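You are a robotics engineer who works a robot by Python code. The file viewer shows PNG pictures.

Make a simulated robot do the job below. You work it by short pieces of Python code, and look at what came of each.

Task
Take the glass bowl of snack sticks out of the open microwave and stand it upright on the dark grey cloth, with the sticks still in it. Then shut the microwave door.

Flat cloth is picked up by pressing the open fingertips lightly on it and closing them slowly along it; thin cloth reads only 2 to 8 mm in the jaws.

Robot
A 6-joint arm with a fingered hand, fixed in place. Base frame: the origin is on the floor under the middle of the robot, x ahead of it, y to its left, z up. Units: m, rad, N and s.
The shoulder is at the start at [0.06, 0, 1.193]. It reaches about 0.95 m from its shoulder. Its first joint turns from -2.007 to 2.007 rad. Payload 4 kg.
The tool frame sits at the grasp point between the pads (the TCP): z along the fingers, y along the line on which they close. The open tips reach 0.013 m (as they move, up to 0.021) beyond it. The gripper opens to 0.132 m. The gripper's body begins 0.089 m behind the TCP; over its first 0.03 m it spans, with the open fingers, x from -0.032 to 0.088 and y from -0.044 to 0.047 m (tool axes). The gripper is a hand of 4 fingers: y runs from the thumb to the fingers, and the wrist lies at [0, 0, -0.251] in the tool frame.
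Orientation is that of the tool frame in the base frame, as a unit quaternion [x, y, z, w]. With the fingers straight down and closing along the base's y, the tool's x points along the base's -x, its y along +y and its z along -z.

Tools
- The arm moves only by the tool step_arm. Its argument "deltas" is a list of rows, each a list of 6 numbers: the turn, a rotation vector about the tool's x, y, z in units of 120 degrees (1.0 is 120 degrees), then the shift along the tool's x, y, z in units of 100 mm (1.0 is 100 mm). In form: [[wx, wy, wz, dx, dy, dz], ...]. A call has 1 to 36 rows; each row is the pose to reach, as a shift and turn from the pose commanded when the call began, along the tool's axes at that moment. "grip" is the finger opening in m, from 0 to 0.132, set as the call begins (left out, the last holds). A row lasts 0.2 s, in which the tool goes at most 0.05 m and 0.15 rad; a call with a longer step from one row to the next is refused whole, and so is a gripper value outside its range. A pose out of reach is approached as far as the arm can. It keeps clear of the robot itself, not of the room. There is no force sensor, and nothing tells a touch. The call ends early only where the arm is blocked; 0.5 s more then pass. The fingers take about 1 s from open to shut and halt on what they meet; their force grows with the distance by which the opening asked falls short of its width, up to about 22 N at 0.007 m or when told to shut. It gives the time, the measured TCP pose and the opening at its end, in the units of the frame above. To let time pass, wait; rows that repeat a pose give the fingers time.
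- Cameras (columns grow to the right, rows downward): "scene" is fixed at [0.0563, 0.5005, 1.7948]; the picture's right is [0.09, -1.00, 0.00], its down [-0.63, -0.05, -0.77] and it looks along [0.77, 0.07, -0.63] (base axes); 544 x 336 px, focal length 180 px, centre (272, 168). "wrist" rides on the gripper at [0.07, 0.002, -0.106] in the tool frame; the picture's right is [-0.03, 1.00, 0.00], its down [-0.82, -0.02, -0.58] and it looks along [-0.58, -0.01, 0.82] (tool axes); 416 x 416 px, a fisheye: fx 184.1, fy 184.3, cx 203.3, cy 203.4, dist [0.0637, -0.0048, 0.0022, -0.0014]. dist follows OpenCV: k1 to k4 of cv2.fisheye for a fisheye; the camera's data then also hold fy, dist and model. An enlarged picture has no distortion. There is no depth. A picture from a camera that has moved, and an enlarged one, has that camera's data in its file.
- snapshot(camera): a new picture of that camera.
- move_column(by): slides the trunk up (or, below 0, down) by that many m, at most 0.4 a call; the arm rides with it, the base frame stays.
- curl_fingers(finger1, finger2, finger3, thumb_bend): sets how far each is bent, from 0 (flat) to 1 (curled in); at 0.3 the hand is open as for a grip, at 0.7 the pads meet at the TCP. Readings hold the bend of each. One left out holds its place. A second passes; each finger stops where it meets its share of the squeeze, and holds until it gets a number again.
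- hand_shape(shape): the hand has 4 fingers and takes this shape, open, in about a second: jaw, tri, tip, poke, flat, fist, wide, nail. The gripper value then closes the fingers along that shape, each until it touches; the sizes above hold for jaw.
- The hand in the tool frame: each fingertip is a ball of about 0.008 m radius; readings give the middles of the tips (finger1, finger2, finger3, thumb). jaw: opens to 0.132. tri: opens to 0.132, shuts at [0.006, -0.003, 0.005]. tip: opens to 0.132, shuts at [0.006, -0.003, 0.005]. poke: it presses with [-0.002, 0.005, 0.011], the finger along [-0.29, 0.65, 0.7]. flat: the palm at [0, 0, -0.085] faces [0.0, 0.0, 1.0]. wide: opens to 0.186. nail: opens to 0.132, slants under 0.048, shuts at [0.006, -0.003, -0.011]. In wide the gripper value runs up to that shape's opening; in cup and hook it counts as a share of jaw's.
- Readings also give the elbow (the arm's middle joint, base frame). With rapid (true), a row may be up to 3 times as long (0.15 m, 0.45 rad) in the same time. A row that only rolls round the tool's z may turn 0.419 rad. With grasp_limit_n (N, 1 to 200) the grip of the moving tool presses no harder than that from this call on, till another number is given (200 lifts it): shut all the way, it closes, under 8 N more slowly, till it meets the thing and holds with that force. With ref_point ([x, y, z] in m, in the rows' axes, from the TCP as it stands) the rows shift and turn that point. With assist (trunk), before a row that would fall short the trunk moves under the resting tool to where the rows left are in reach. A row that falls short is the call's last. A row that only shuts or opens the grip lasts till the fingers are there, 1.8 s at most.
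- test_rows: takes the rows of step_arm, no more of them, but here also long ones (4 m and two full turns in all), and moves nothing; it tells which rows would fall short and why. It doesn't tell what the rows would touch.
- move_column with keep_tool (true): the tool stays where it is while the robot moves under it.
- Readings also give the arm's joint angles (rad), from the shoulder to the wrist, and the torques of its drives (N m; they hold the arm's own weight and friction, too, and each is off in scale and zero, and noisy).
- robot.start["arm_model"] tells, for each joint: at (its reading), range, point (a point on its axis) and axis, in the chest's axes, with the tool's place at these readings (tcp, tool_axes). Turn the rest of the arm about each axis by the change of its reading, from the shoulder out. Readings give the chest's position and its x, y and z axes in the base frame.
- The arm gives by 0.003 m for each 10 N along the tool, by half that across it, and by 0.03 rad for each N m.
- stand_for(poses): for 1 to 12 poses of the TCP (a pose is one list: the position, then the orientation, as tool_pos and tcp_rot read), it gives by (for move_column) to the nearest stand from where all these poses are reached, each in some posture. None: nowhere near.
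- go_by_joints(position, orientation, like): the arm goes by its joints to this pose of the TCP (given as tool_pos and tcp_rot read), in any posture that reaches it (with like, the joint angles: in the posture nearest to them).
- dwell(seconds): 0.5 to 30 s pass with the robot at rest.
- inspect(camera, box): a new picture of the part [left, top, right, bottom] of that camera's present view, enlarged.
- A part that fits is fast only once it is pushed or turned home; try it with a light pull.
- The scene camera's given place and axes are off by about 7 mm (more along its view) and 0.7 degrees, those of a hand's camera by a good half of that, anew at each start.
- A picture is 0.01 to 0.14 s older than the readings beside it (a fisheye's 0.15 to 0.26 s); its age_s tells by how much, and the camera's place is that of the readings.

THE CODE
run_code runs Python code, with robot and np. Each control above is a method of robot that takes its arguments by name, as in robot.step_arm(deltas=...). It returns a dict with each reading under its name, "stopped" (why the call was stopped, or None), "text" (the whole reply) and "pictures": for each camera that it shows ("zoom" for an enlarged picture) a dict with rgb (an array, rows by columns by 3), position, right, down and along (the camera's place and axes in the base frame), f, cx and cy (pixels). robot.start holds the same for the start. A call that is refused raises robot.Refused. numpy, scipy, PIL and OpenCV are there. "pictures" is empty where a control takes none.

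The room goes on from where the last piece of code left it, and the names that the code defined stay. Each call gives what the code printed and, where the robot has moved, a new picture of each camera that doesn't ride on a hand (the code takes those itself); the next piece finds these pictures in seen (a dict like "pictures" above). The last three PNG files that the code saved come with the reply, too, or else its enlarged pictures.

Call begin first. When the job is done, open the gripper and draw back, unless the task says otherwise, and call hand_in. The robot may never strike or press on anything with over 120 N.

Request:
begin()

```text
The code runs in /workdir/runs/start0.
time_s: 0.0
tool_pos: [0.3865, 0.1332, 1.3427]
tcp_rot: [0.0, 1.0, 0.001, 0.0]
gripper_width: 0.1319
shape: jaw
bend: [0.3, 0.3, 0.3, 0.3]
fingertips: [[0.0179, 0.0735, 0.0053], [-0.0183, 0.0744, 0.0045], [-0.018, -0.074, 0.0049], [0.0182, -0.0743, 0.0051]]
joint angles: [-0.387, 0.035, 0.0, 1.62, 0.0, 1.489, -1.183]
joint torques: [0.03, -9.14, 0.04, -5.94, 0.02, 0.08, -0.01]
elbow: [0.1077, 0.017, 1.5796]
trunk travel left (down, up): [-0.9, 0.09]
chest position: [-0.0, 0.0004, 1.193]
chest axes: [[1.0, -0.0002, 0.0], [0.0002, 1.0, 0.0], [0.0, 0.0, 1.0]]
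at 0 s; pictures: scene
```

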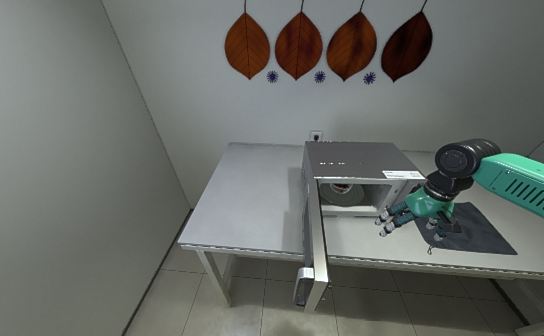

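```python
import json
from PIL import Image
s=robot.start
for k,v in s.items():
    if k!='pictures': print(k, v)
for c,p in s['pictures'].items():
    print(c,{k:(v if k!='rgb' else v.shape) for k,v in p.items()})
r=robot.inspect(camera='scene',box=[280,120,440,220])
Image.fromarray(r['pictures']['zoom']['rgb']).save('a.png')
print(r['pictures']['zoom']['rgb'].shape)
r=robot.inspect(camera='scene',box=[260,130,544,330])
Image.fromarray(r['pictures']['zoom']['rgb']).save('b.png')
r=robot.snapshot(camera='wrist')
Image.fromarray(r['pictures']['wrist']['rgb']).save('c.png')
print(r['text'])
```

```text
stopped None
text time_s: 0.0
tool_pos: [0.3865, 0.1332, 1.3427]
tcp_rot: [0.0, 1.0, 0.001, 0.0]
gripper_width: 0.1319
shape: jaw
bend: [0.3, 0.3, 0.3, 0.3]
fingertips: [[0.0179, 0.0735, 0.0053], [-0.0183, 0.0744, 0.0045], [-0.018, -0.074, 0.0049], [0.0182, -0.0743, 0.0051]]
joint angles: [-0.387, 0.035, 0.0, 1.62, 0.0, 1.489, -1.183]
joint torques: [0.03, -9.14, 0.04, -5.94, 0.02, 0.08, -0.01]
elbow: [0.1077, 0.017, 1.5796]
trunk travel left (down, up): [-0.9, 0.09]
chest position: [-0.0, 0.0004, 1.193]
chest axes: [[1.0, -0.0002, 0.0], [0.0002, 1.0, 0.0], [0.0, 0.0, 1.0]]
time_s 0.0
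tool_pos [0.3865, 0.1332, 1.3427]
tcp_rot [0.0, 1.0, 0.001, 0.0]
gripper_width 0.1319
shape jaw
bend [0.3, 0.3, 0.3, 0.3]
fingertips [[0.0179, 0.0735, 0.0053], [-0.0183, 0.0744, 0.0045], [-0.018, -0.074, 0.0049], [0.0182, -0.0743, 0.0051]]
joint angles [-0.387, 0.035, 0.0, 1.62, 0.0, 1.489, -1.183]
joint torques [0.03, -9.14, 0.04, -5.94, 0.02, 0.08, -0.01]
elbow [0.1077, 0.017, 1.5796]
trunk travel left (down, up) [-0.9, 0.09]
chest position [-0.0, 0.0004, 1.193]
chest axes [[1.0, -0.0002, 0.0], [0.0002, 1.0, 0.0], [0.0, 0.0, 1.0]]
arm_model {'at': [-0.38799, 0.03403, 0.0, 1.61932, -0.00017, 1.48824, -1.18281], 'range': [[-1.95477, 1.95477], [-0.31416, 2.70526], [0.0, 0.0], [0.03491, 2.56563], [-2.86234, 2.86234], [-2.00713, 2.00713], [-3.00197, 3.00197]], 'point': [[0.06, 0.0, -0.1], [0.06, 0.0, 0.0], [0.0637, 0.0015, 0.1169], [0.1068, 0.0191, 0.3883], [0.1982, 0.0565, 0.4176], [0.3865, 0.1334, 0.4007], [0.3865, 0.1334, 0.3307]], 'axis': [[0.0, 0.0, -1.0], [-0.3783, 0.9257, 0.0], [0.0, 0.0, 0.0], [-0.3783, 0.9257, 0.0], [0.9225, 0.377, -0.0825], [-0.3783, 0.9257, -0.0001], [0.0, -0.0001, -1.0]], 'slides': [False, False, False, False, False, False, False], 'tcp': [0.3865, 0.1334, 0.1494], 'tool_axes': [[-1.0, 0.0001, 0.0], [0.0001, 1.0, -0.0001], [0.0, -0.0001, -1.0]]}
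scene {'position': array([0.0563, 0.5005, 1.7948]), 'right': array([ 0.0851, -0.9964,  0.    ]), 'down': array([-0.632 , -0.054 , -0.7731]), 'along': array([ 0.7703,  0.0657, -0.6343]), 'f': 180.5, 'cx': 272.0, 'cy': 168.0, 'age_s': 0.12, 'rgb': (336, 544, 3)}
wrist {'position': array([0.3172, 0.1358, 1.4482]), 'right': array([2.520e-02, 9.997e-01, 2.000e-04]), 'down': array([ 0.8169, -0.0207,  0.5765]), 'along': array([ 0.5763, -0.0144, -0.8171]), 'f': 184.1, 'cx': 203.3, 'cy': 203.4, 'fy': 184.3, 'dist': array([ 0.0637, -0.0048,  0.0022, -0.0014]), 'model': 'fisheye', 'age_s': 0.166, 'rgb': (416, 416, 3)}
(336, 544, 3)
taken
at 0 s; pictures: a.png, b.png, c.png
```

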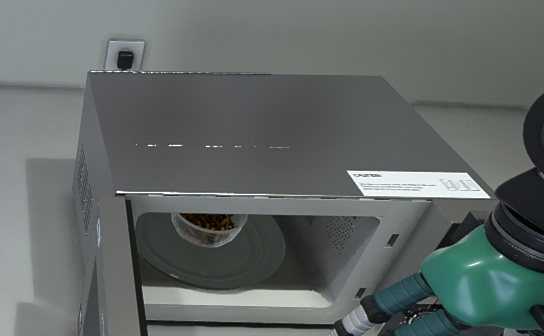

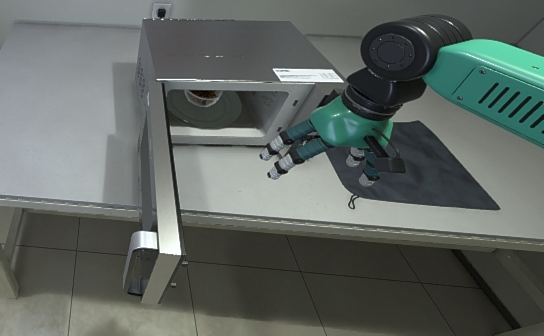

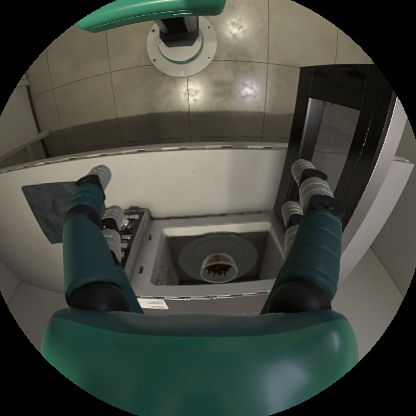

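```python
import cv2
from scipy.spatial.transform import Rotation as Rot
np.set_printoptions(precision=4,suppress=True)
def ray(p,u,v):
    if p.get('model')=='fisheye':
        K=np.array([[p['f'],0,p['cx']],[0,p['fy'],p['cy']],[0,0,1]])
        xd=(u-p['cx'])/p['f']; yd=(v-p['cy'])/p['fy']
        td=np.hypot(xd,yd); k=p['dist']; t=td
        for _ in range(30):
            f=t*(1+k[0]*t**2+k[1]*t**4+k[2]*t**6+k[3]*t**8)-td
            df=1+3*k[0]*t**2+5*k[1]*t**4+7*k[2]*t**6+9*k[3]*t**8
            t-=f/df
        s=np.sin(t)/max(td,1e-9)
        d=np.array([xd*s,yd*s,np.cos(t)])
    else:
        d=np.array([(u-p['cx'])/p['f'],(v-p['cy'])/p.get('fy',p['f']),1.0])
    w=d[0]*np.array(p['right'])+d[1]*np.array(p['down'])+d[2]*np.array(p['along'])
    return np.array(p['position']),w/np.linalg.norm(w)
def proj(p,X):
    X=np.atleast_2d(X)-np.array(p['position'])
    c=np.stack([X@p['right'],X@p['down'],X@p['along']],1)
    if p.get('model')=='fisheye':
        r=np.hypot(c[:,0],c[:,1]); t=np.arctan2(r,c[:,2]); k=p['dist']
        td=t*(1+k[0]*t**2+k[1]*t**4+k[2]*t**6+k[3]*t**8)
        return np.stack([p['cx']+p['f']*td*c[:,0]/np.maximum(r,1e-9),p['cy']+p['fy']*td*c[:,1]/np.maximum(r,1e-9)],1)
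    return np.stack([p['cx']+p['f']*c[:,0]/c[:,2],p['cy']+p.get('fy',p['f'])*c[:,1]/c[:,2]],1)
def tri(*obs):
    A=np.zeros((3,3));b=np.zeros(3);rs=[]
    for p,u,v in obs:
        o,d=ray(p,u,v);M=np.eye(3)-np.outer(d,d);A+=M;b+=M@o;rs.append((o,M))
    X=np.linalg.solve(A,b)
    return X,[round(float(np.linalg.norm(M@(X-o))),4) for o,M in rs]
def onplane(p,u,v,val,ax=2):
    o,d=ray(p,u,v);return o+d*(val-o[ax])/d[ax]
def save(p,name,sc=1):
    im=Image.fromarray(p['rgb'])
    if sc!=1: im=im.resize((int(im.width*sc),int(im.height*sc)),Image.LANCZOS)
    im.save(name)
def zoom(cam,box,name=None,sc=1):
    p=robot.inspect(camera=cam,box=box)['pictures']['zoom']
    if name: save(p,name,sc)
    return p
W0=r['pictures']['wrist']
S0=s['pictures']['scene']
Zw0=zoom('wrist',[110,170,310,320],'a.png',2)
print({k:(v if k!='rgb' else v.shape) for k,v in Zw0.items()})
Zs0=zoom('scene',[295,130,435,230],'b.png',2)
print({k:(v if k!='rgb' else v.shape) for k,v in Zs0.items()})
Zs1=zoom('scene',[380,168,425,190],'c.png',2)
```

```text
{'position': array([0.3172, 0.1358, 1.4482]), 'right': array([0.0252, 0.9997, 0.0002]), 'down': array([ 0.8169, -0.0207,  0.5765]), 'along': array([ 0.5763, -0.0144, -0.8171]), 'f': 308.2, 'cx': 191.0, 'cy': 116.2, 'age_s': 0.166, 'rgb': (416, 416, 3)}
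{'position': array([0.0563, 0.5005, 1.7948]), 'right': array([ 0.0851, -0.9964,  0.    ]), 'down': array([-0.632 , -0.054 , -0.7731]), 'along': array([ 0.7703,  0.0657, -0.6343]), 'f': 606.5, 'cx': -40.5, 'cy': 127.7, 'age_s': 0.12, 'rgb': (336, 544, 3)}
at 0 s; pictures: a.png, b.png, c.png
```

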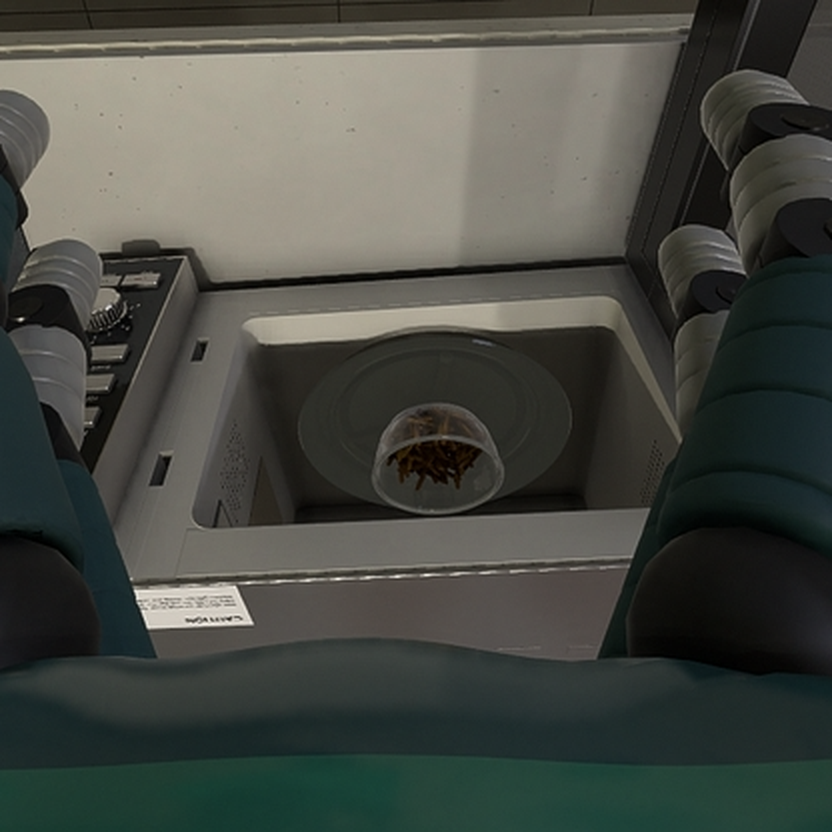

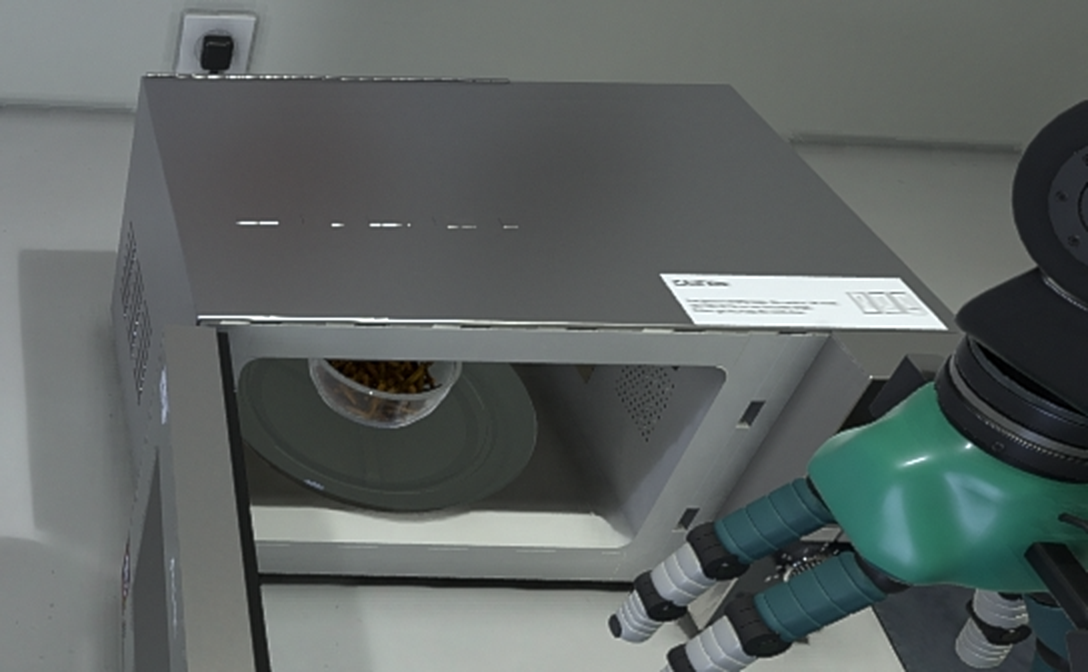

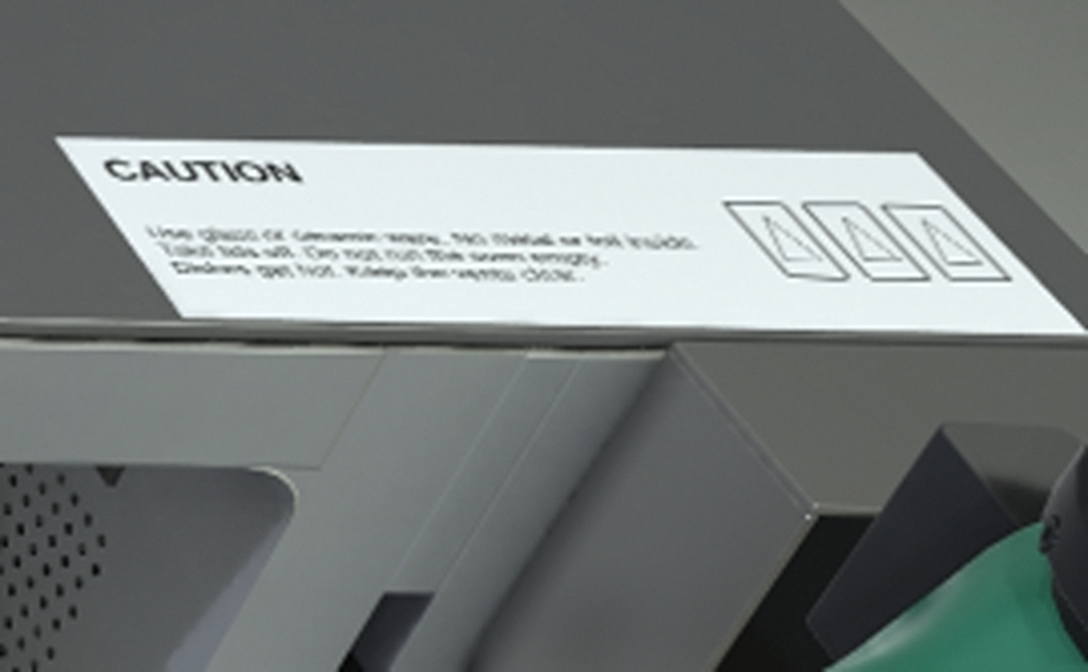

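```python
def T(a,b): return tri((Zw0,a[0]/2-.25,a[1]/2-.25),(Zs0,b[0]/2-.25,b[1]/2-.25))
for n,a,b in [('label back-left',(253,625),(660,273)),('label front-left',(243,587),(693,325)),
 ('slot up',(161,470),(750,413)),('slot low',(200,350),(686,518)),
 ('cav top right',(192,529),(730,367)),('cav bot right',(245,318),(630,549)),
 ('plate glint',(484,343),(314,484)),('frame bot right',(198,292),(640,582)),('bowl near rim',(438,434),(385,397))]:
    print(n,*T(a,b))
```

```text
label back-left [0.7203 0.0528 1.2751] [0.008, 0.008]
label front-left [0.6631 0.0561 1.28  ] [0.0077, 0.0077]
slot up [ 0.6644 -0.0104  1.2055] [0.0086, 0.0086]
slot low [ 0.681  -0.0212  1.0802] [0.0096, 0.0096]
cav top right [0.6621 0.0205 1.2472] [0.008, 0.008]
cav bot right [0.6776 0.0091 1.0454] [0.0098, 0.0098]
plate glint [0.7518 0.2263 1.0091] [0.0086, 0.0086]
frame bot right [ 0.7673 -0.0852  0.8972] [0.0141, 0.0141]
bowl near rim [0.782  0.1781 1.0891] [0.0113, 0.0113]
at 0 s; pictures: none, as the robot has not moved
```

```python
st={'p':np.array(s['tool_pos']),'R':Rot.from_quat(s['tcp_rot']),'last':s}
def upd(r):
    st['last']=r; st['p']=np.array(r['tool_pos']); st['R']=Rot.from_quat(r['tcp_rot']); return r
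cmd={'p':st['p'].copy(),'R':st['R']}
def rows_for(poses):
    out=[]
    for p,R in poses:
        out.append(list((cmd['R'].inv()*R).as_rotvec()/np.radians(120))+list(cmd['R'].inv().apply(np.array(p)-cmd['p'])/0.1))
    return [[float(x) for x in row] for row in out]
def interp(p0,R0,p1,R1,dp=0.03,dr=0.1,ease=False):
    rv=(R0.inv()*R1).as_rotvec(); p1=np.array(p1,float)
    k=1.5 if ease else 1
    n=max(1,int(np.ceil(k*max(np.linalg.norm(p1-p0)/dp,np.linalg.norm(rv)/dr))))
    ts=np.arange(1,n+1)/n
    if ease: ts=3*ts**2-2*ts**3
    return [(p0+(p1-p0)*t,R0*Rot.from_rotvec(rv*t)) for t in ts]
def brief(r):
    print('t',r['time_s'],'pos',r['tool_pos'],'q',r['tcp_rot'],'w',r['gripper_width'],'stopped',r['stopped'])
    print('   joints',r['joint angles'],'tq',r['joint torques'],'elbow',r['elbow'],'chest z',r['chest position'][2])
def follow(poses,quiet=False,**kw):
    for i in range(0,len(poses),36):
        ch=poses[i:i+36]
        r=upd(robot.step_arm(deltas=rows_for(ch),**kw)); kw.pop('grip',None)
        if r['stopped']:
            print('STOPPED',r['text']); cmd['p']=st['p'].copy(); cmd['R']=st['R']; return r
        cmd['p']=np.array(ch[-1][0],float); cmd['R']=ch[-1][1]
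    if not quiet: brief(r); print('   err',st['p']-cmd['p'],np.degrees((st['R']*cmd['R'].inv()).as_rotvec()))
    return r
def go(p=None,R=None,dp=0.03,dr=0.1,ease=False,**kw):
    p=cmd['p'] if p is None else p; R=cmd['R'] if R is None else R
    return follow(interp(cmd['p'],cmd['R'],p,R,dp,dr,ease),**kw)
def sync(r):
    upd(r); cmd['p']=st['p'].copy(); cmd['R']=st['R']; brief(r); return r
def snap(cam='wrist',name=None,sc=2):
    p=robot.snapshot(camera=cam)['pictures'][cam]; p['tp']=st['p'].copy(); p['tR']=st['R']
    if name: save(p,name,sc)
    return p
Zw0['tp']=st['p'].copy();Zw0['tR']=st['R'];W0['tp']=st['p'].copy();W0['tR']=st['R']
def Rh(pitch=0,yaw=0,roll=0):
    # fingers along +x, camera on top; pitch>0 = tips down
    R0=Rot.from_matrix(np.array([[0,0,1],[0,-1,0],[1,0,0]]).T)
    return Rot.from_euler('z',yaw,degrees=True)*Rot.from_euler('y',pitch,degrees=True)*R0*Rot.from_euler('z',roll,degrees=True)
print(Rh().as_matrix())
r=go([0.39,-0.10,1.36])
print(r['text']); print(r['pictures'].keys())
robot.dwell(seconds=0.5)
W1=snap('wrist','a.png')
S1=snap('scene','b.png')
print(robot.stand_for(poses=[[0.83,0.165,1.07]+list(Rh(10).as_quat()),[0.55,0.165,1.10]+list(Rh(10).as_quat()),[0.65,-0.3,1.02]+list(Rh(10,-25).as_quat())])['text'])
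```

```text
[[ 0.  0.  1.]
 [ 0. -1.  0.]
 [ 1.  0.  0.]]
t 2.2 pos [0.3885, -0.0986, 1.3605] q [0.0, 1.0, 0.002, 0.0] w 0.1319 stopped None
   joints [0.293, 0.016, 0.0, 1.576, 0.002, 1.55, -1.866] tq [-0.33, -9.09, 0.12, -5.44, -0.1, -0.04, 0.02] elbow [0.1016, -0.0118, 1.5805] chest z 1.193
   err [-0.0015  0.0014  0.0005] [0.1146 0.     0.    ]
time_s: 2.2
tool_pos: [0.3885, -0.0986, 1.3605]
tcp_rot: [0.0, 1.0, 0.002, 0.0]
gripper_width: 0.1319
shape: jaw
bend: [0.3, 0.3, 0.3, 0.3]
fingertips: [[0.0179, 0.0735, 0.0053], [-0.0183, 0.0744, 0.0045], [-0.018, -0.074, 0.0049], [0.0182, -0.0743, 0.0051]]
joint angles: [0.293, 0.016, 0.0, 1.576, 0.002, 1.55, -1.866]
joint torques: [-0.33, -9.09, 0.12, -5.44, -0.1, -0.04, 0.02]
elbow: [0.1016, -0.0118, 1.5805]
joints allow a turn about the tool's z of: [4.712, -1.047]
trunk travel left (down, up): [-0.9, 0.09]
chest position: [-0.0002, 0.0007, 1.193]
chest axes: [[1.0, 0.0, 0.0002], [0.0, 1.0, -0.0003], [-0.0002, 0.0003, 1.0]]
dict_keys([])
by: 0.0
at 3 s; pictures: scene, a.png, b.png
```

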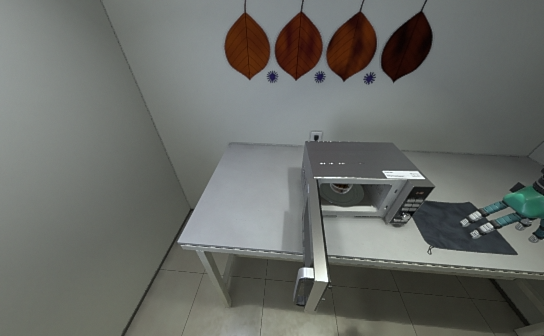

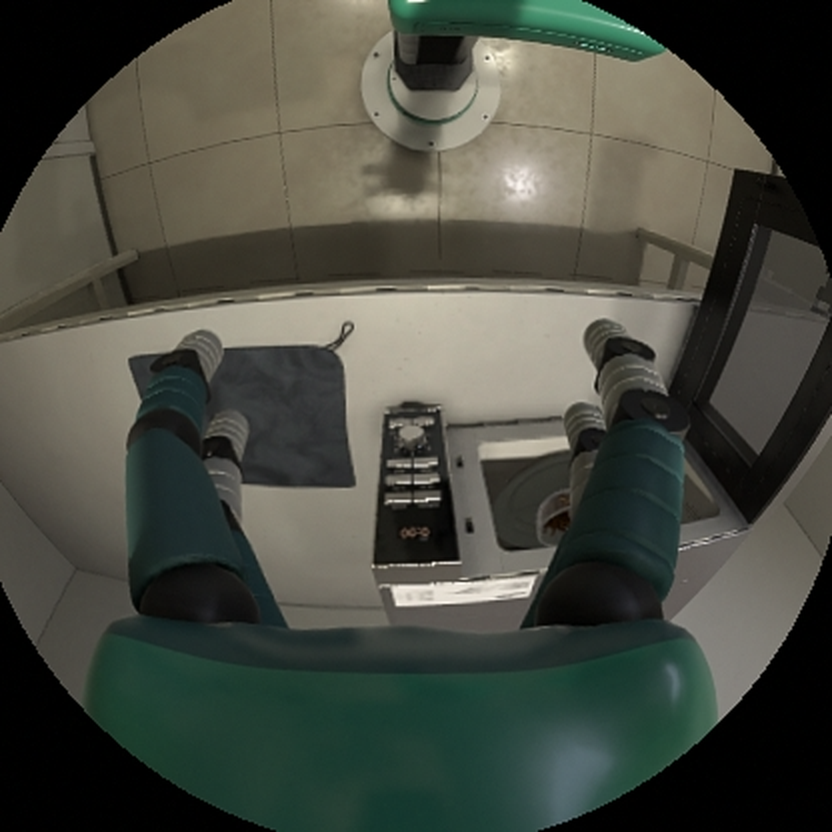

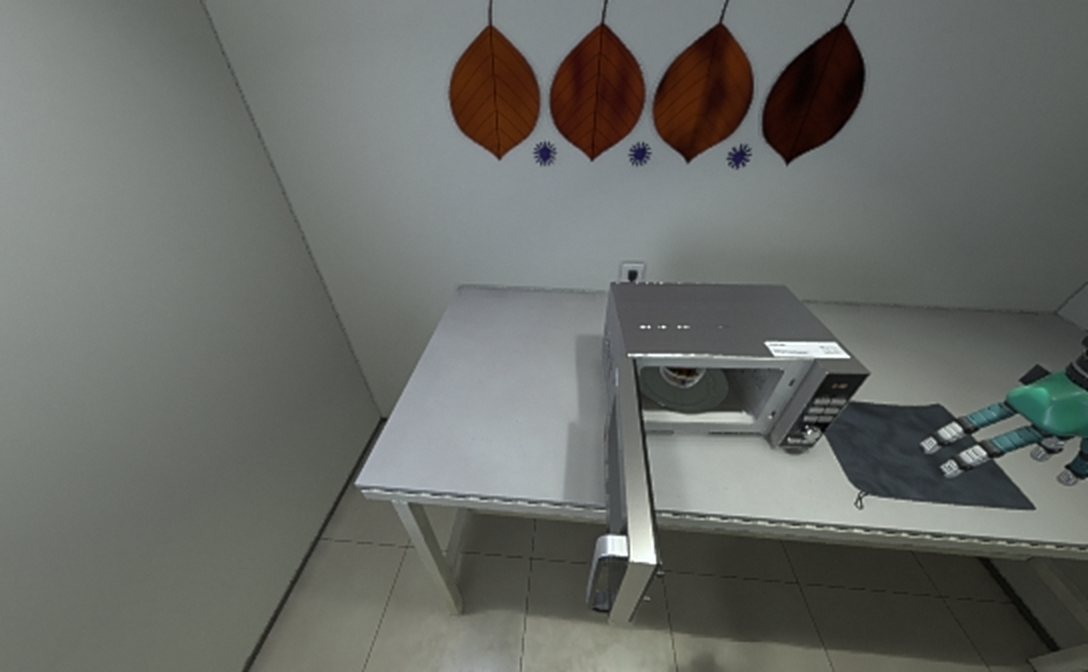

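```python
def wz(box,name=None,sc=2):
    p=zoom('wrist',box,name,sc); p['tp']=st['p'].copy(); p['tR']=st['R']; return p
Zw1=wz([140,140,340,320],'a.png')
r=go([0.39,0.0,1.38]); robot.dwell(seconds=0.5)
W2=snap('wrist','b.png')
Zw2=wz([110,150,310,320],'c.png')
```

```text
t 4.0 pos [0.3905, 0.0011, 1.3809] q [0.0, 1.0, -0.002, 0.0] w 0.1319 stopped None
   joints [-0.003, -0.016, 0.0, 1.548, -0.003, 1.609, -1.566] tq [0.34, -7.46, -0.1, -5.77, 0.07, -0.01, -0.01] elbow [0.091, -0.0009, 1.5834] chest z 1.193
   err [0.0005 0.0011 0.0009] [-0.3438  0.      0.    ]
at 5 s; pictures: scene, a.png, b.png, c.png
```

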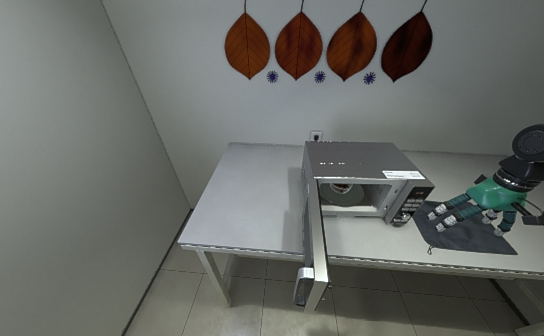

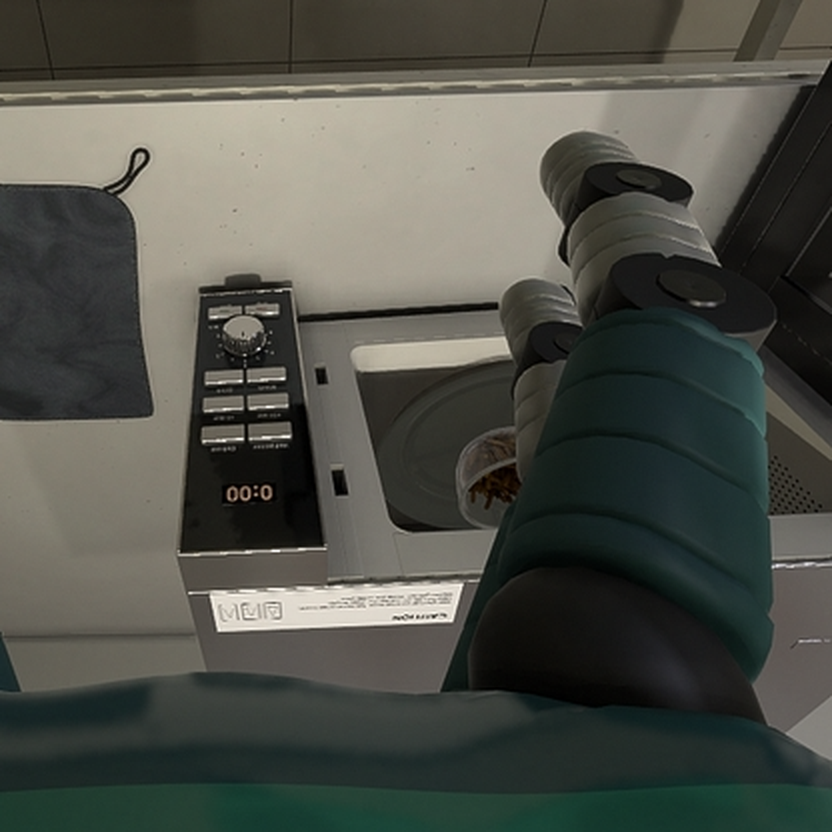

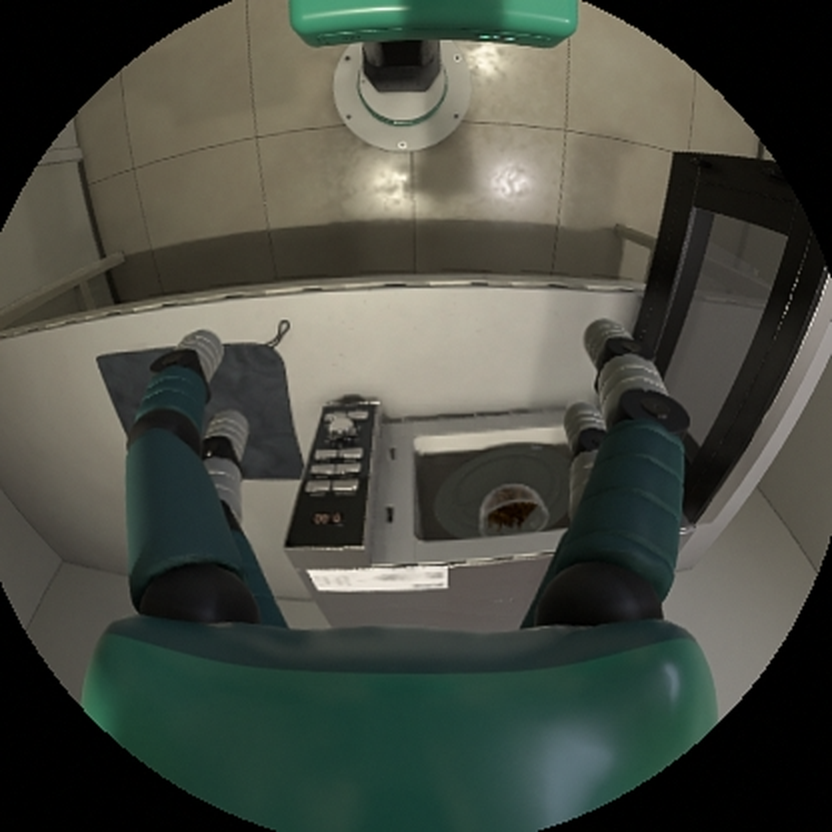

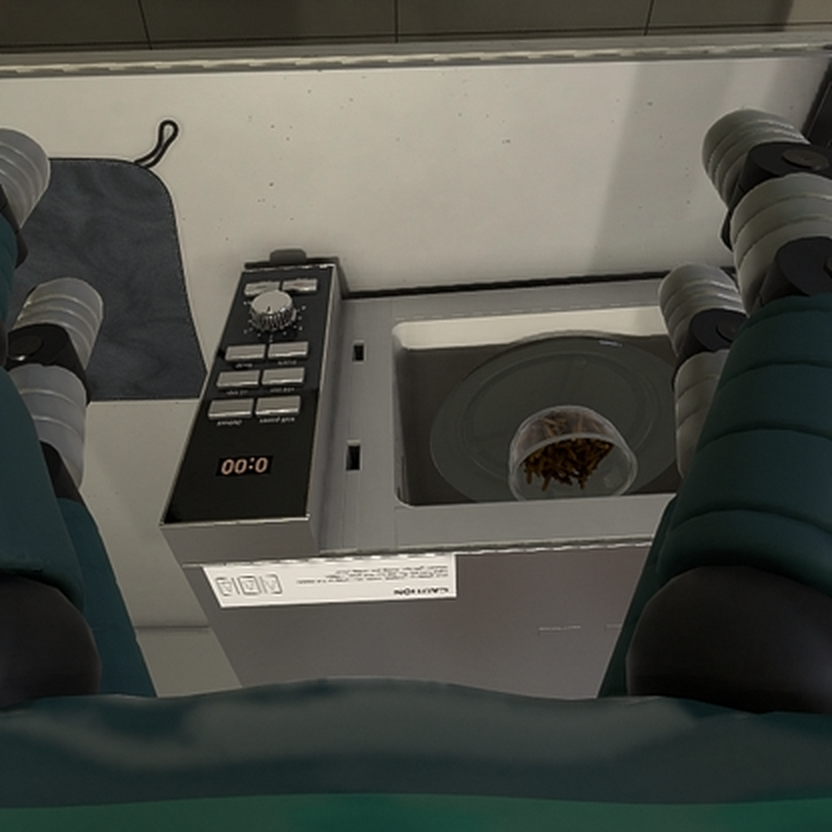

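```python
def TT(n,*a):
    X,e=tri(*[(p,u/2-.25,v/2-.25) for p,u,v in a]); print(n,X,e); return X
TT('label bl',(Zw0,253,625),(Zw1,454,623),(Zw2,457,598))
TT('slot up',(Zw0,161,470),(Zw1,339,480),(Zw2,353,455))
TT('slot low',(Zw0,200,350),(Zw1,321,373),(Zw2,359,351))
TT('cav tr',(Zw0,192,529),(Zw1,391,533),(Zw2,400,506))
TT('cav br',(Zw0,245,318),(Zw1,349,345),(Zw2,392,321))
TT('speck',(Zw0,351,130),(Zw1,481,167),(Zw2,506,141))
TT('loop',(Zw1,142,150),(Zw2,170,121))
TT('panel tr',(Zw1,178,553),(Zw2,161,524))
TT('panel tl',(Zw1,326,549),(Zw2,310,518))
TT('panel br',(Zw1,200,292),(Zw2,246,266))
TT('door bottom outer',(W1,735,170),(W2,674,152),(W0,600,133))
TT('door top hinge',(W1,748,528),(W2,690,529))
for n,p,u,v in [('cloth fl',Zw1,153,415),('cloth nl',Zw1,128,190),('cloth nr',W2,96,356),('table edge',Zw2,400,58),('table edge',Zw2,50,72)]:
    print(n,[onplane(p,u/2,v/2,z) for z in (0.96,1.0)])
for u,v in [(826,404),(942,405),(1034,510),(855,490)]: print([onplane(S1,u/2,v/2,z) for z in (0.96,1.0)])
Rd=Rh(90)
print(robot.test_rows(deltas=rows_for([(cmd['p'],cmd['R']*Rot.from_euler('z',90,degrees=True)),(cmd['p'],cmd['R']*Rot.from_euler('z',179,degrees=True))]))['text'])
```

```text
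label bl [0.7456 0.0426 1.2718] [0.0005, 0.0009, 0.0004]
slot up [ 0.6961 -0.0286  1.1913] [0.0008, 0.0002, 0.001]
slot low [ 0.695  -0.0283  1.078 ] [0.0007, 0.0006, 0.0005]
cav tr [0.7005 0.0034 1.232 ] [0.0009, 0.0014, 0.0022]
cav br [0.6942 0.0027 1.0399] [0.001, 0.0003, 0.0013]
speck [0.5302 0.1039 1.0037] [0.0018, 0.0022, 0.0038]
loop [ 0.5137 -0.1826  0.9862] [0.0005, 0.0005]
panel tr [ 0.6596 -0.1412  1.2685] [0.0005, 0.0005]
panel tl [ 0.6586 -0.0504  1.2672] [0.0012, 0.0012]
panel br [ 0.666  -0.1415  0.985 ] [0.0013, 0.0013]
door bottom outer [0.2552 0.3533 1.0123] [0.001, 0.0007, 0.0009]
door top hinge [0.6683 0.3493 1.2704] [0.0002, 0.0002]
cloth fl [array([ 0.8753, -0.2138,  0.96  ]), array([ 0.8315, -0.2047,  1.    ])]
cloth nl [array([ 0.565 , -0.2048,  0.96  ]), array([ 0.5456, -0.1964,  1.    ])]
cloth nr [array([ 0.5562, -0.6115,  0.96  ]), array([ 0.5382, -0.5649,  1.    ])]
table edge [array([0.4733, 0.0135, 0.96  ]), array([0.4617, 0.0126, 1.    ])]
table edge [array([ 0.4781, -0.2841,  0.96  ]), array([ 0.466 , -0.2623,  1.    ])]
[array([ 0.8245, -0.2732,  0.96  ]), array([ 0.7877, -0.2361,  1.    ])]
[array([ 0.8497, -0.613 ,  0.96  ]), array([ 0.8117, -0.5596,  1.    ])]
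[array([ 0.5381, -0.5879,  0.96  ]), array([ 0.5151, -0.5357,  1.    ])]
[array([ 0.5533, -0.2058,  0.96  ]), array([ 0.5295, -0.172 ,  1.    ])]
every row is in reach
fingertips at the last pose, as now bent (base frame): [[0.409, -0.073, 1.375], [0.373, -0.074, 1.375], [0.371, 0.074, 1.375], [0.407, 0.075, 1.375]]
at 5 s; pictures: scene
```

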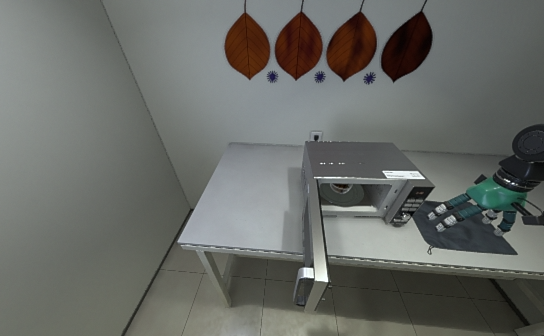

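```python
R0=cmd['R']
follow([(cmd['p'],R0*Rot.from_euler('z',a,degrees=True)) for a in np.linspace(0,180,13)[1:]])
w0=cmd['p']-cmd['R'].apply([0,0,.251]); w1=np.array([0.29,0,1.30])
poses=[]
for t in np.linspace(0,1,25)[1:]:
    R=Rh(90-80*t); w=w0+(w1-w0)*t; poses.append((w+R.apply([0,0,.251]),R))
print(robot.test_rows(deltas=rows_for(poses))['text'])
```

```text
t 7.3 pos [0.3897, 0.0014, 1.3814] q [1.0, -0.001, -0.001, -0.002] w 0.1319 stopped None
   joints [0.0, -0.012, 0.0, 1.546, 0.003, 1.611, 1.574] tq [-0.59, -8.51, 0.05, -6.11, 0.01, 0.11, -0.04] elbow [0.0907, 0.0005, 1.5826] chest z 1.193
   err [-0.0003  0.0014  0.0014] [ 0.1146  0.1147 -0.1145]
would fall short: row 23, 24 (row 23: joint 3 at its end (1 is at the shoulder); short by 0.001 m and 0.105 rad; the last pose is in reach with the trunk moved by -0.1 m; with assist the robot looks for a place from which the rows are in reach)
fingertips at the last pose, as now bent (base frame): [[0.545, -0.074, 1.273], [0.539, -0.074, 1.238], [0.539, 0.074, 1.238], [0.545, 0.074, 1.273]]
at 7 s; pictures: scene
```

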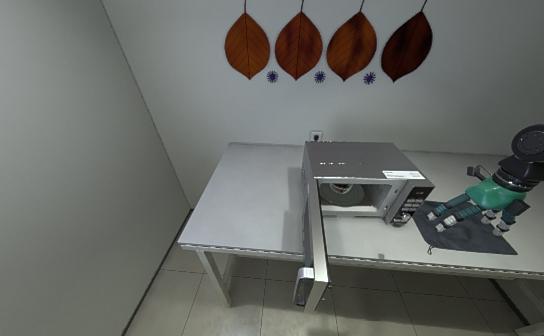

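```python
w1=np.array([0.33,0,1.33])
poses=[]
for t in np.linspace(0,1,25)[1:]:
    R=Rh(90-80*t); w=w0+(w1-w0)*t; poses.append((w+R.apply([0,0,.251]),R))
t=robot.test_rows(deltas=rows_for(poses))['text']; print(t)
if t.startswith('every'):
    follow(poses)
    robot.dwell(seconds=0.5)
    W3=snap('wrist','a.png')
    pp=interp(cmd['p'],cmd['R'],[0.57,0.0,1.16],Rh(10))
    pp+=interp(*pp[-1],[0.56,0.16,1.14],Rh(10))
    print(robot.test_rows(deltas=rows_for(pp))['text'])
```

```text
every row is in reach
fingertips at the last pose, as now bent (base frame): [[0.585, -0.074, 1.303], [0.579, -0.074, 1.268], [0.579, 0.074, 1.268], [0.585, 0.074, 1.303]]
t 12.5 pos [0.5775, -0.0013, 1.2866] q [0.766, 0.001, 0.643, 0.001] w 0.1319 stopped None
   joints [0.003, 0.14, 0.0, 2.494, -0.003, -0.89, 1.571] tq [0.33, -9.67, 0.05, -4.61, -0.07, -1.11, 0.08] elbow [0.1506, 0.0005, 1.5732] chest z 1.193
   err [ 0.0003 -0.0013  0.0002] [-0.1614 -0.0219  0.0141]
would fall short: row 3, 4, 5, 6, 7, 8, 9, 10, 11 (row 3: joint 3 at its end (1 is at the shoulder); short by 0.027 m and 0.0 rad; another posture of the arm reaches the last pose; with assist the robot looks for a place from which the rows are in reach)
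fingertips at the last pose, as now bent (base frame): [[0.568, 0.086, 1.157], [0.562, 0.086, 1.121], [0.562, 0.234, 1.121], [0.568, 0.234, 1.156]]
at 13 s; pictures: scene, a.png
```

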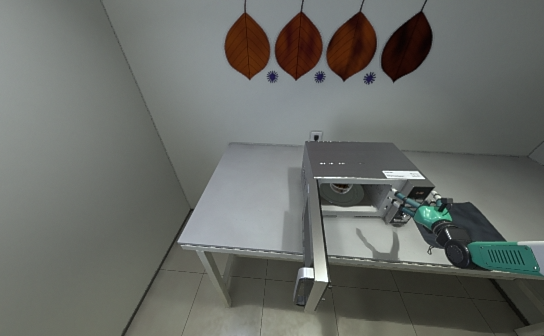

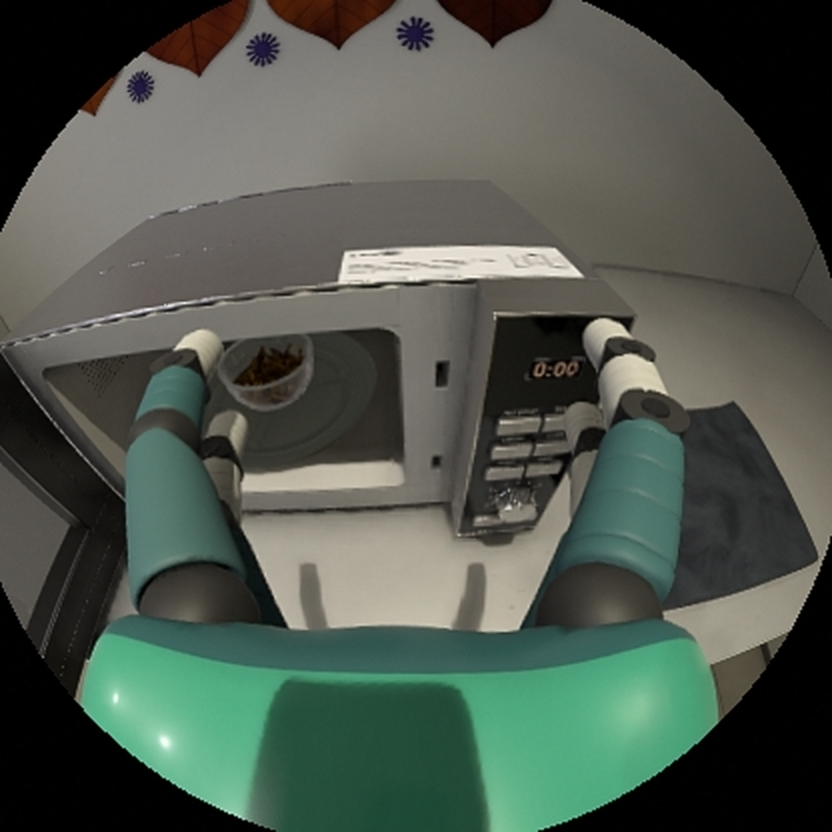

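```python
am=s['arm_model']
def fk(q,cz=1.193):
    p=np.array(am['tcp']);Rm=np.array(am['tool_axes']).T
    pts=[np.array(x) for x in am['point']]+[p]
    for i in range(6,-1,-1):
        a=np.array(am['axis'][i])
        if np.linalg.norm(a)<.5: continue
        R=Rot.from_rotvec(a/np.linalg.norm(a)*(q[i]-am['at'][i])); o=np.array(am['point'][i])
        for j in range(i+1,8): pts[j]=o+R.apply(pts[j]-o)
        Rm=R.as_matrix()@Rm
    return np.array(pts)+[0,0,cz],Rot.from_matrix(Rm)
from scipy.optimize import least_squares
idx=[0,1,3,4,5,6]
def ik(p,R,q0,cz):
    def f(x):
        q=np.zeros(7);q[idx]=x;P,Rr=fk(q,cz);return np.r_[P[7]-p,0.3*(Rr*R.inv()).as_rotvec()]
    o=least_squares(f,np.array(q0)[idx]);q=np.zeros(7);q[idx]=o.x;return q,np.linalg.norm(o.fun)
print(fk(st['last']['joint angles'])[0])
go([0.575,0.16,1.28]); robot.dwell(seconds=0.5)
W4=snap('wrist','a.png')
sync(robot.move_column(by=0.07,keep_tool=True))
pp=interp(cmd['p'],cmd['R'],[0.575,0.16,1.14],Rh(5))
t=robot.test_rows(deltas=rows_for(pp))['text']; print(t)
if t.startswith('every'):
    follow(pp); robot.dwell(seconds=0.5)
    W5=snap('wrist','b.png')
    Z5=wz([140,80,270,210],'c.png')
```

```text
[[ 0.06    0.      1.093 ]
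 [ 0.06    0.      1.193 ]
 [ 0.0763 -0.0001  1.3088]
 [ 0.1513 -0.0003  1.5738]
 [ 0.2306 -0.0005  1.508 ]
 [ 0.3298 -0.0008  1.3296]
 [ 0.3987 -0.0009  1.3176]
 [ 0.5773 -0.001   1.2863]]
t 14.8 pos [0.5726, 0.1588, 1.2794] q [0.766, 0.001, 0.643, 0.001] w 0.1319 stopped None
   joints [-0.539, 0.236, 0.0, 2.382, 0.665, -0.963, 1.248] tq [0.32, -12.27, -0.1, -4.38, -0.36, -0.91, 0.05] elbow [0.1656, 0.0645, 1.5601] chest z 1.193
   err [-0.0024 -0.0012 -0.0006] [-0.1614 -0.0219  0.0141]
t 16.9 pos [0.5725, 0.1587, 1.2791] q [0.766, 0.001, 0.643, 0.001] w 0.1319 stopped None
   joints [-0.538, 0.421, 0.0, 2.45, 0.579, -1.168, 1.419] tq [-0.18, -14.27, 0.2, -3.73, -0.08, -1.0, 0.01] elbow [0.2236, 0.1, 1.6015] chest z 1.2598
every row is in reach
fingertips at the last pose, as now bent (base frame): [[0.582, 0.086, 1.157], [0.579, 0.086, 1.122], [0.579, 0.234, 1.122], [0.582, 0.234, 1.158]]
t 18.5 pos [0.5741, 0.1619, 1.1392] q [0.736, 0.001, 0.677, -0.001] w 0.1319 stopped None
   joints [-0.55, 0.935, 0.0, 2.416, 0.548, -1.665, 1.679] tq [-0.35, -18.28, -0.06, -0.95, 0.22, -1.17, -0.02] elbow [0.3477, 0.1729, 1.4624] chest z 1.2598
   err [-0.0009  0.0019 -0.0008] [ 0.0071 -0.218   0.1619]
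at 19 s; pictures: scene, a.png, b.png, c.png
```

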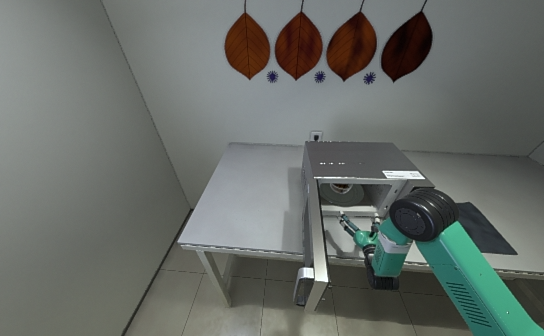

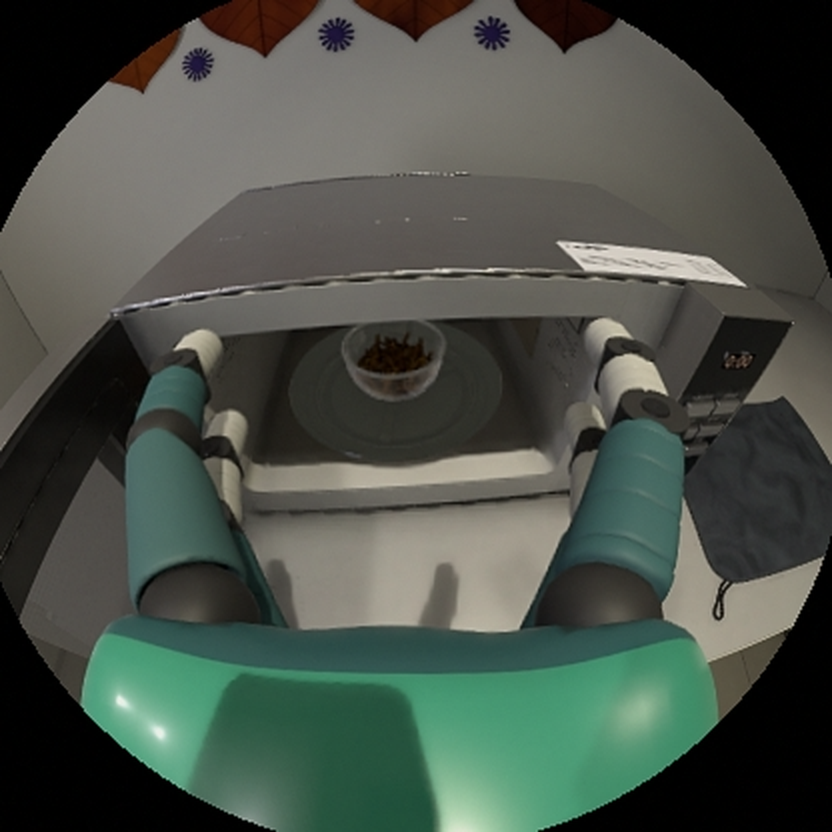

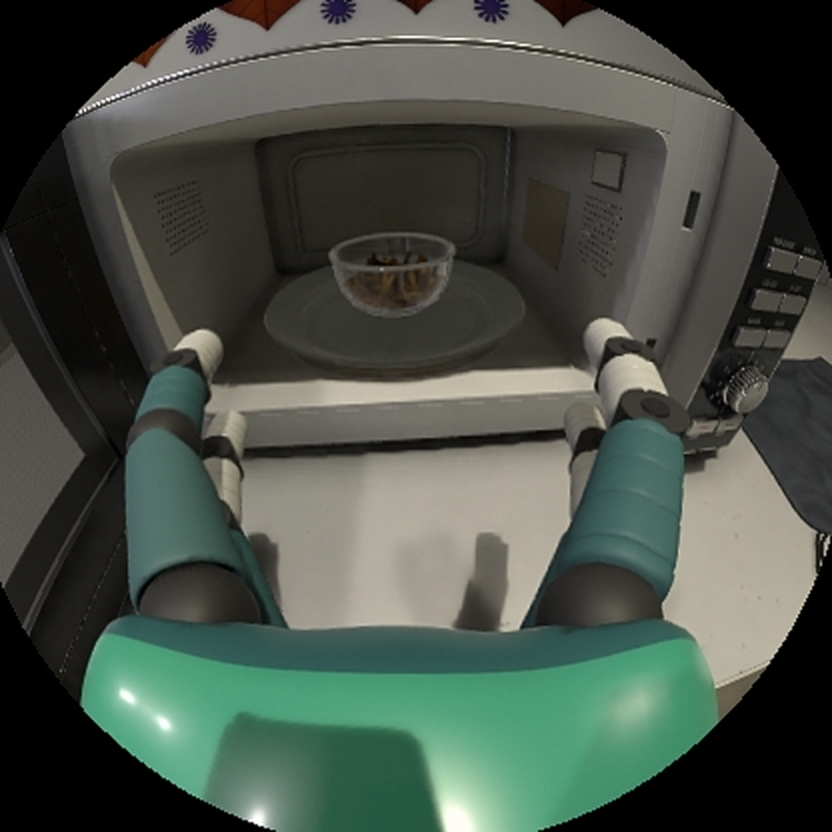

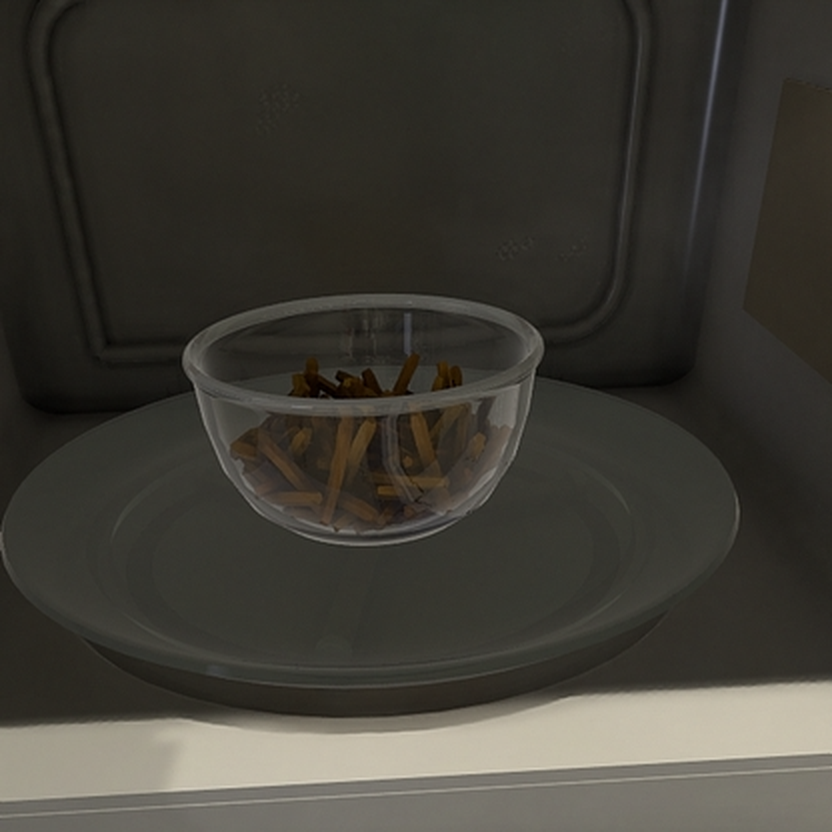

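```python
def wzat(X,half,name=None,sc=2):
    p=snap('wrist'); u,v=proj(p,X)[0]
    return wz([int(u-half),int(v-half),int(u+half),int(v+half)],name,sc)
def gam(p,name,g=0.6,sc=2):
    im=(255*(p['rgb']/255.)**g).astype(np.uint8); Image.fromarray(im).resize((im.shape[1]*sc,im.shape[0]*sc),Image.LANCZOS).save(name)
B=[0.85,0.165,1.09]
go([0.64,0.16,1.065],Rh(0)); robot.dwell(seconds=0.5)
Z6=wzat(B,60); gam(Z6,'a.png'); W6=snap('wrist')
go([0.64,0.16,1.20],Rh(8)); robot.dwell(seconds=0.5)
Z7=wzat(B,60); gam(Z7,'b.png'); W7=snap('wrist'); gam(W6,'c.png')
```

```text
t 20.2 pos [0.6409, 0.1581, 1.0636] q [0.708, -0.002, 0.706, 0.001] w 0.1319 stopped None
   joints [-0.45, 1.201, 0.0, 2.1, 0.457, -1.712, 1.644] tq [0.46, -21.18, 0.06, -0.79, 0.04, -1.01, -0.02] elbow [0.3981, 0.1643, 1.367] chest z 1.2598
   err [ 0.0009 -0.0019 -0.0014] [ 0.081   0.1621 -0.2431]
t 22.2 pos [0.6417, 0.1605, 1.1975] q [0.756, 0.0, 0.654, 0.0] w 0.1319 stopped None
   joints [-0.45, 0.73, 0.0, 2.262, 0.466, -1.293, 1.503] tq [-0.04, -17.97, 0.05, -3.03, -0.02, -1.13, 0.06] elbow [0.3174, 0.1248, 1.5276] chest z 1.2597
   err [ 0.0017  0.0005 -0.0025] [0.     0.2752 0.    ]
at 23 s; pictures: scene, a.png, b.png, c.png
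```

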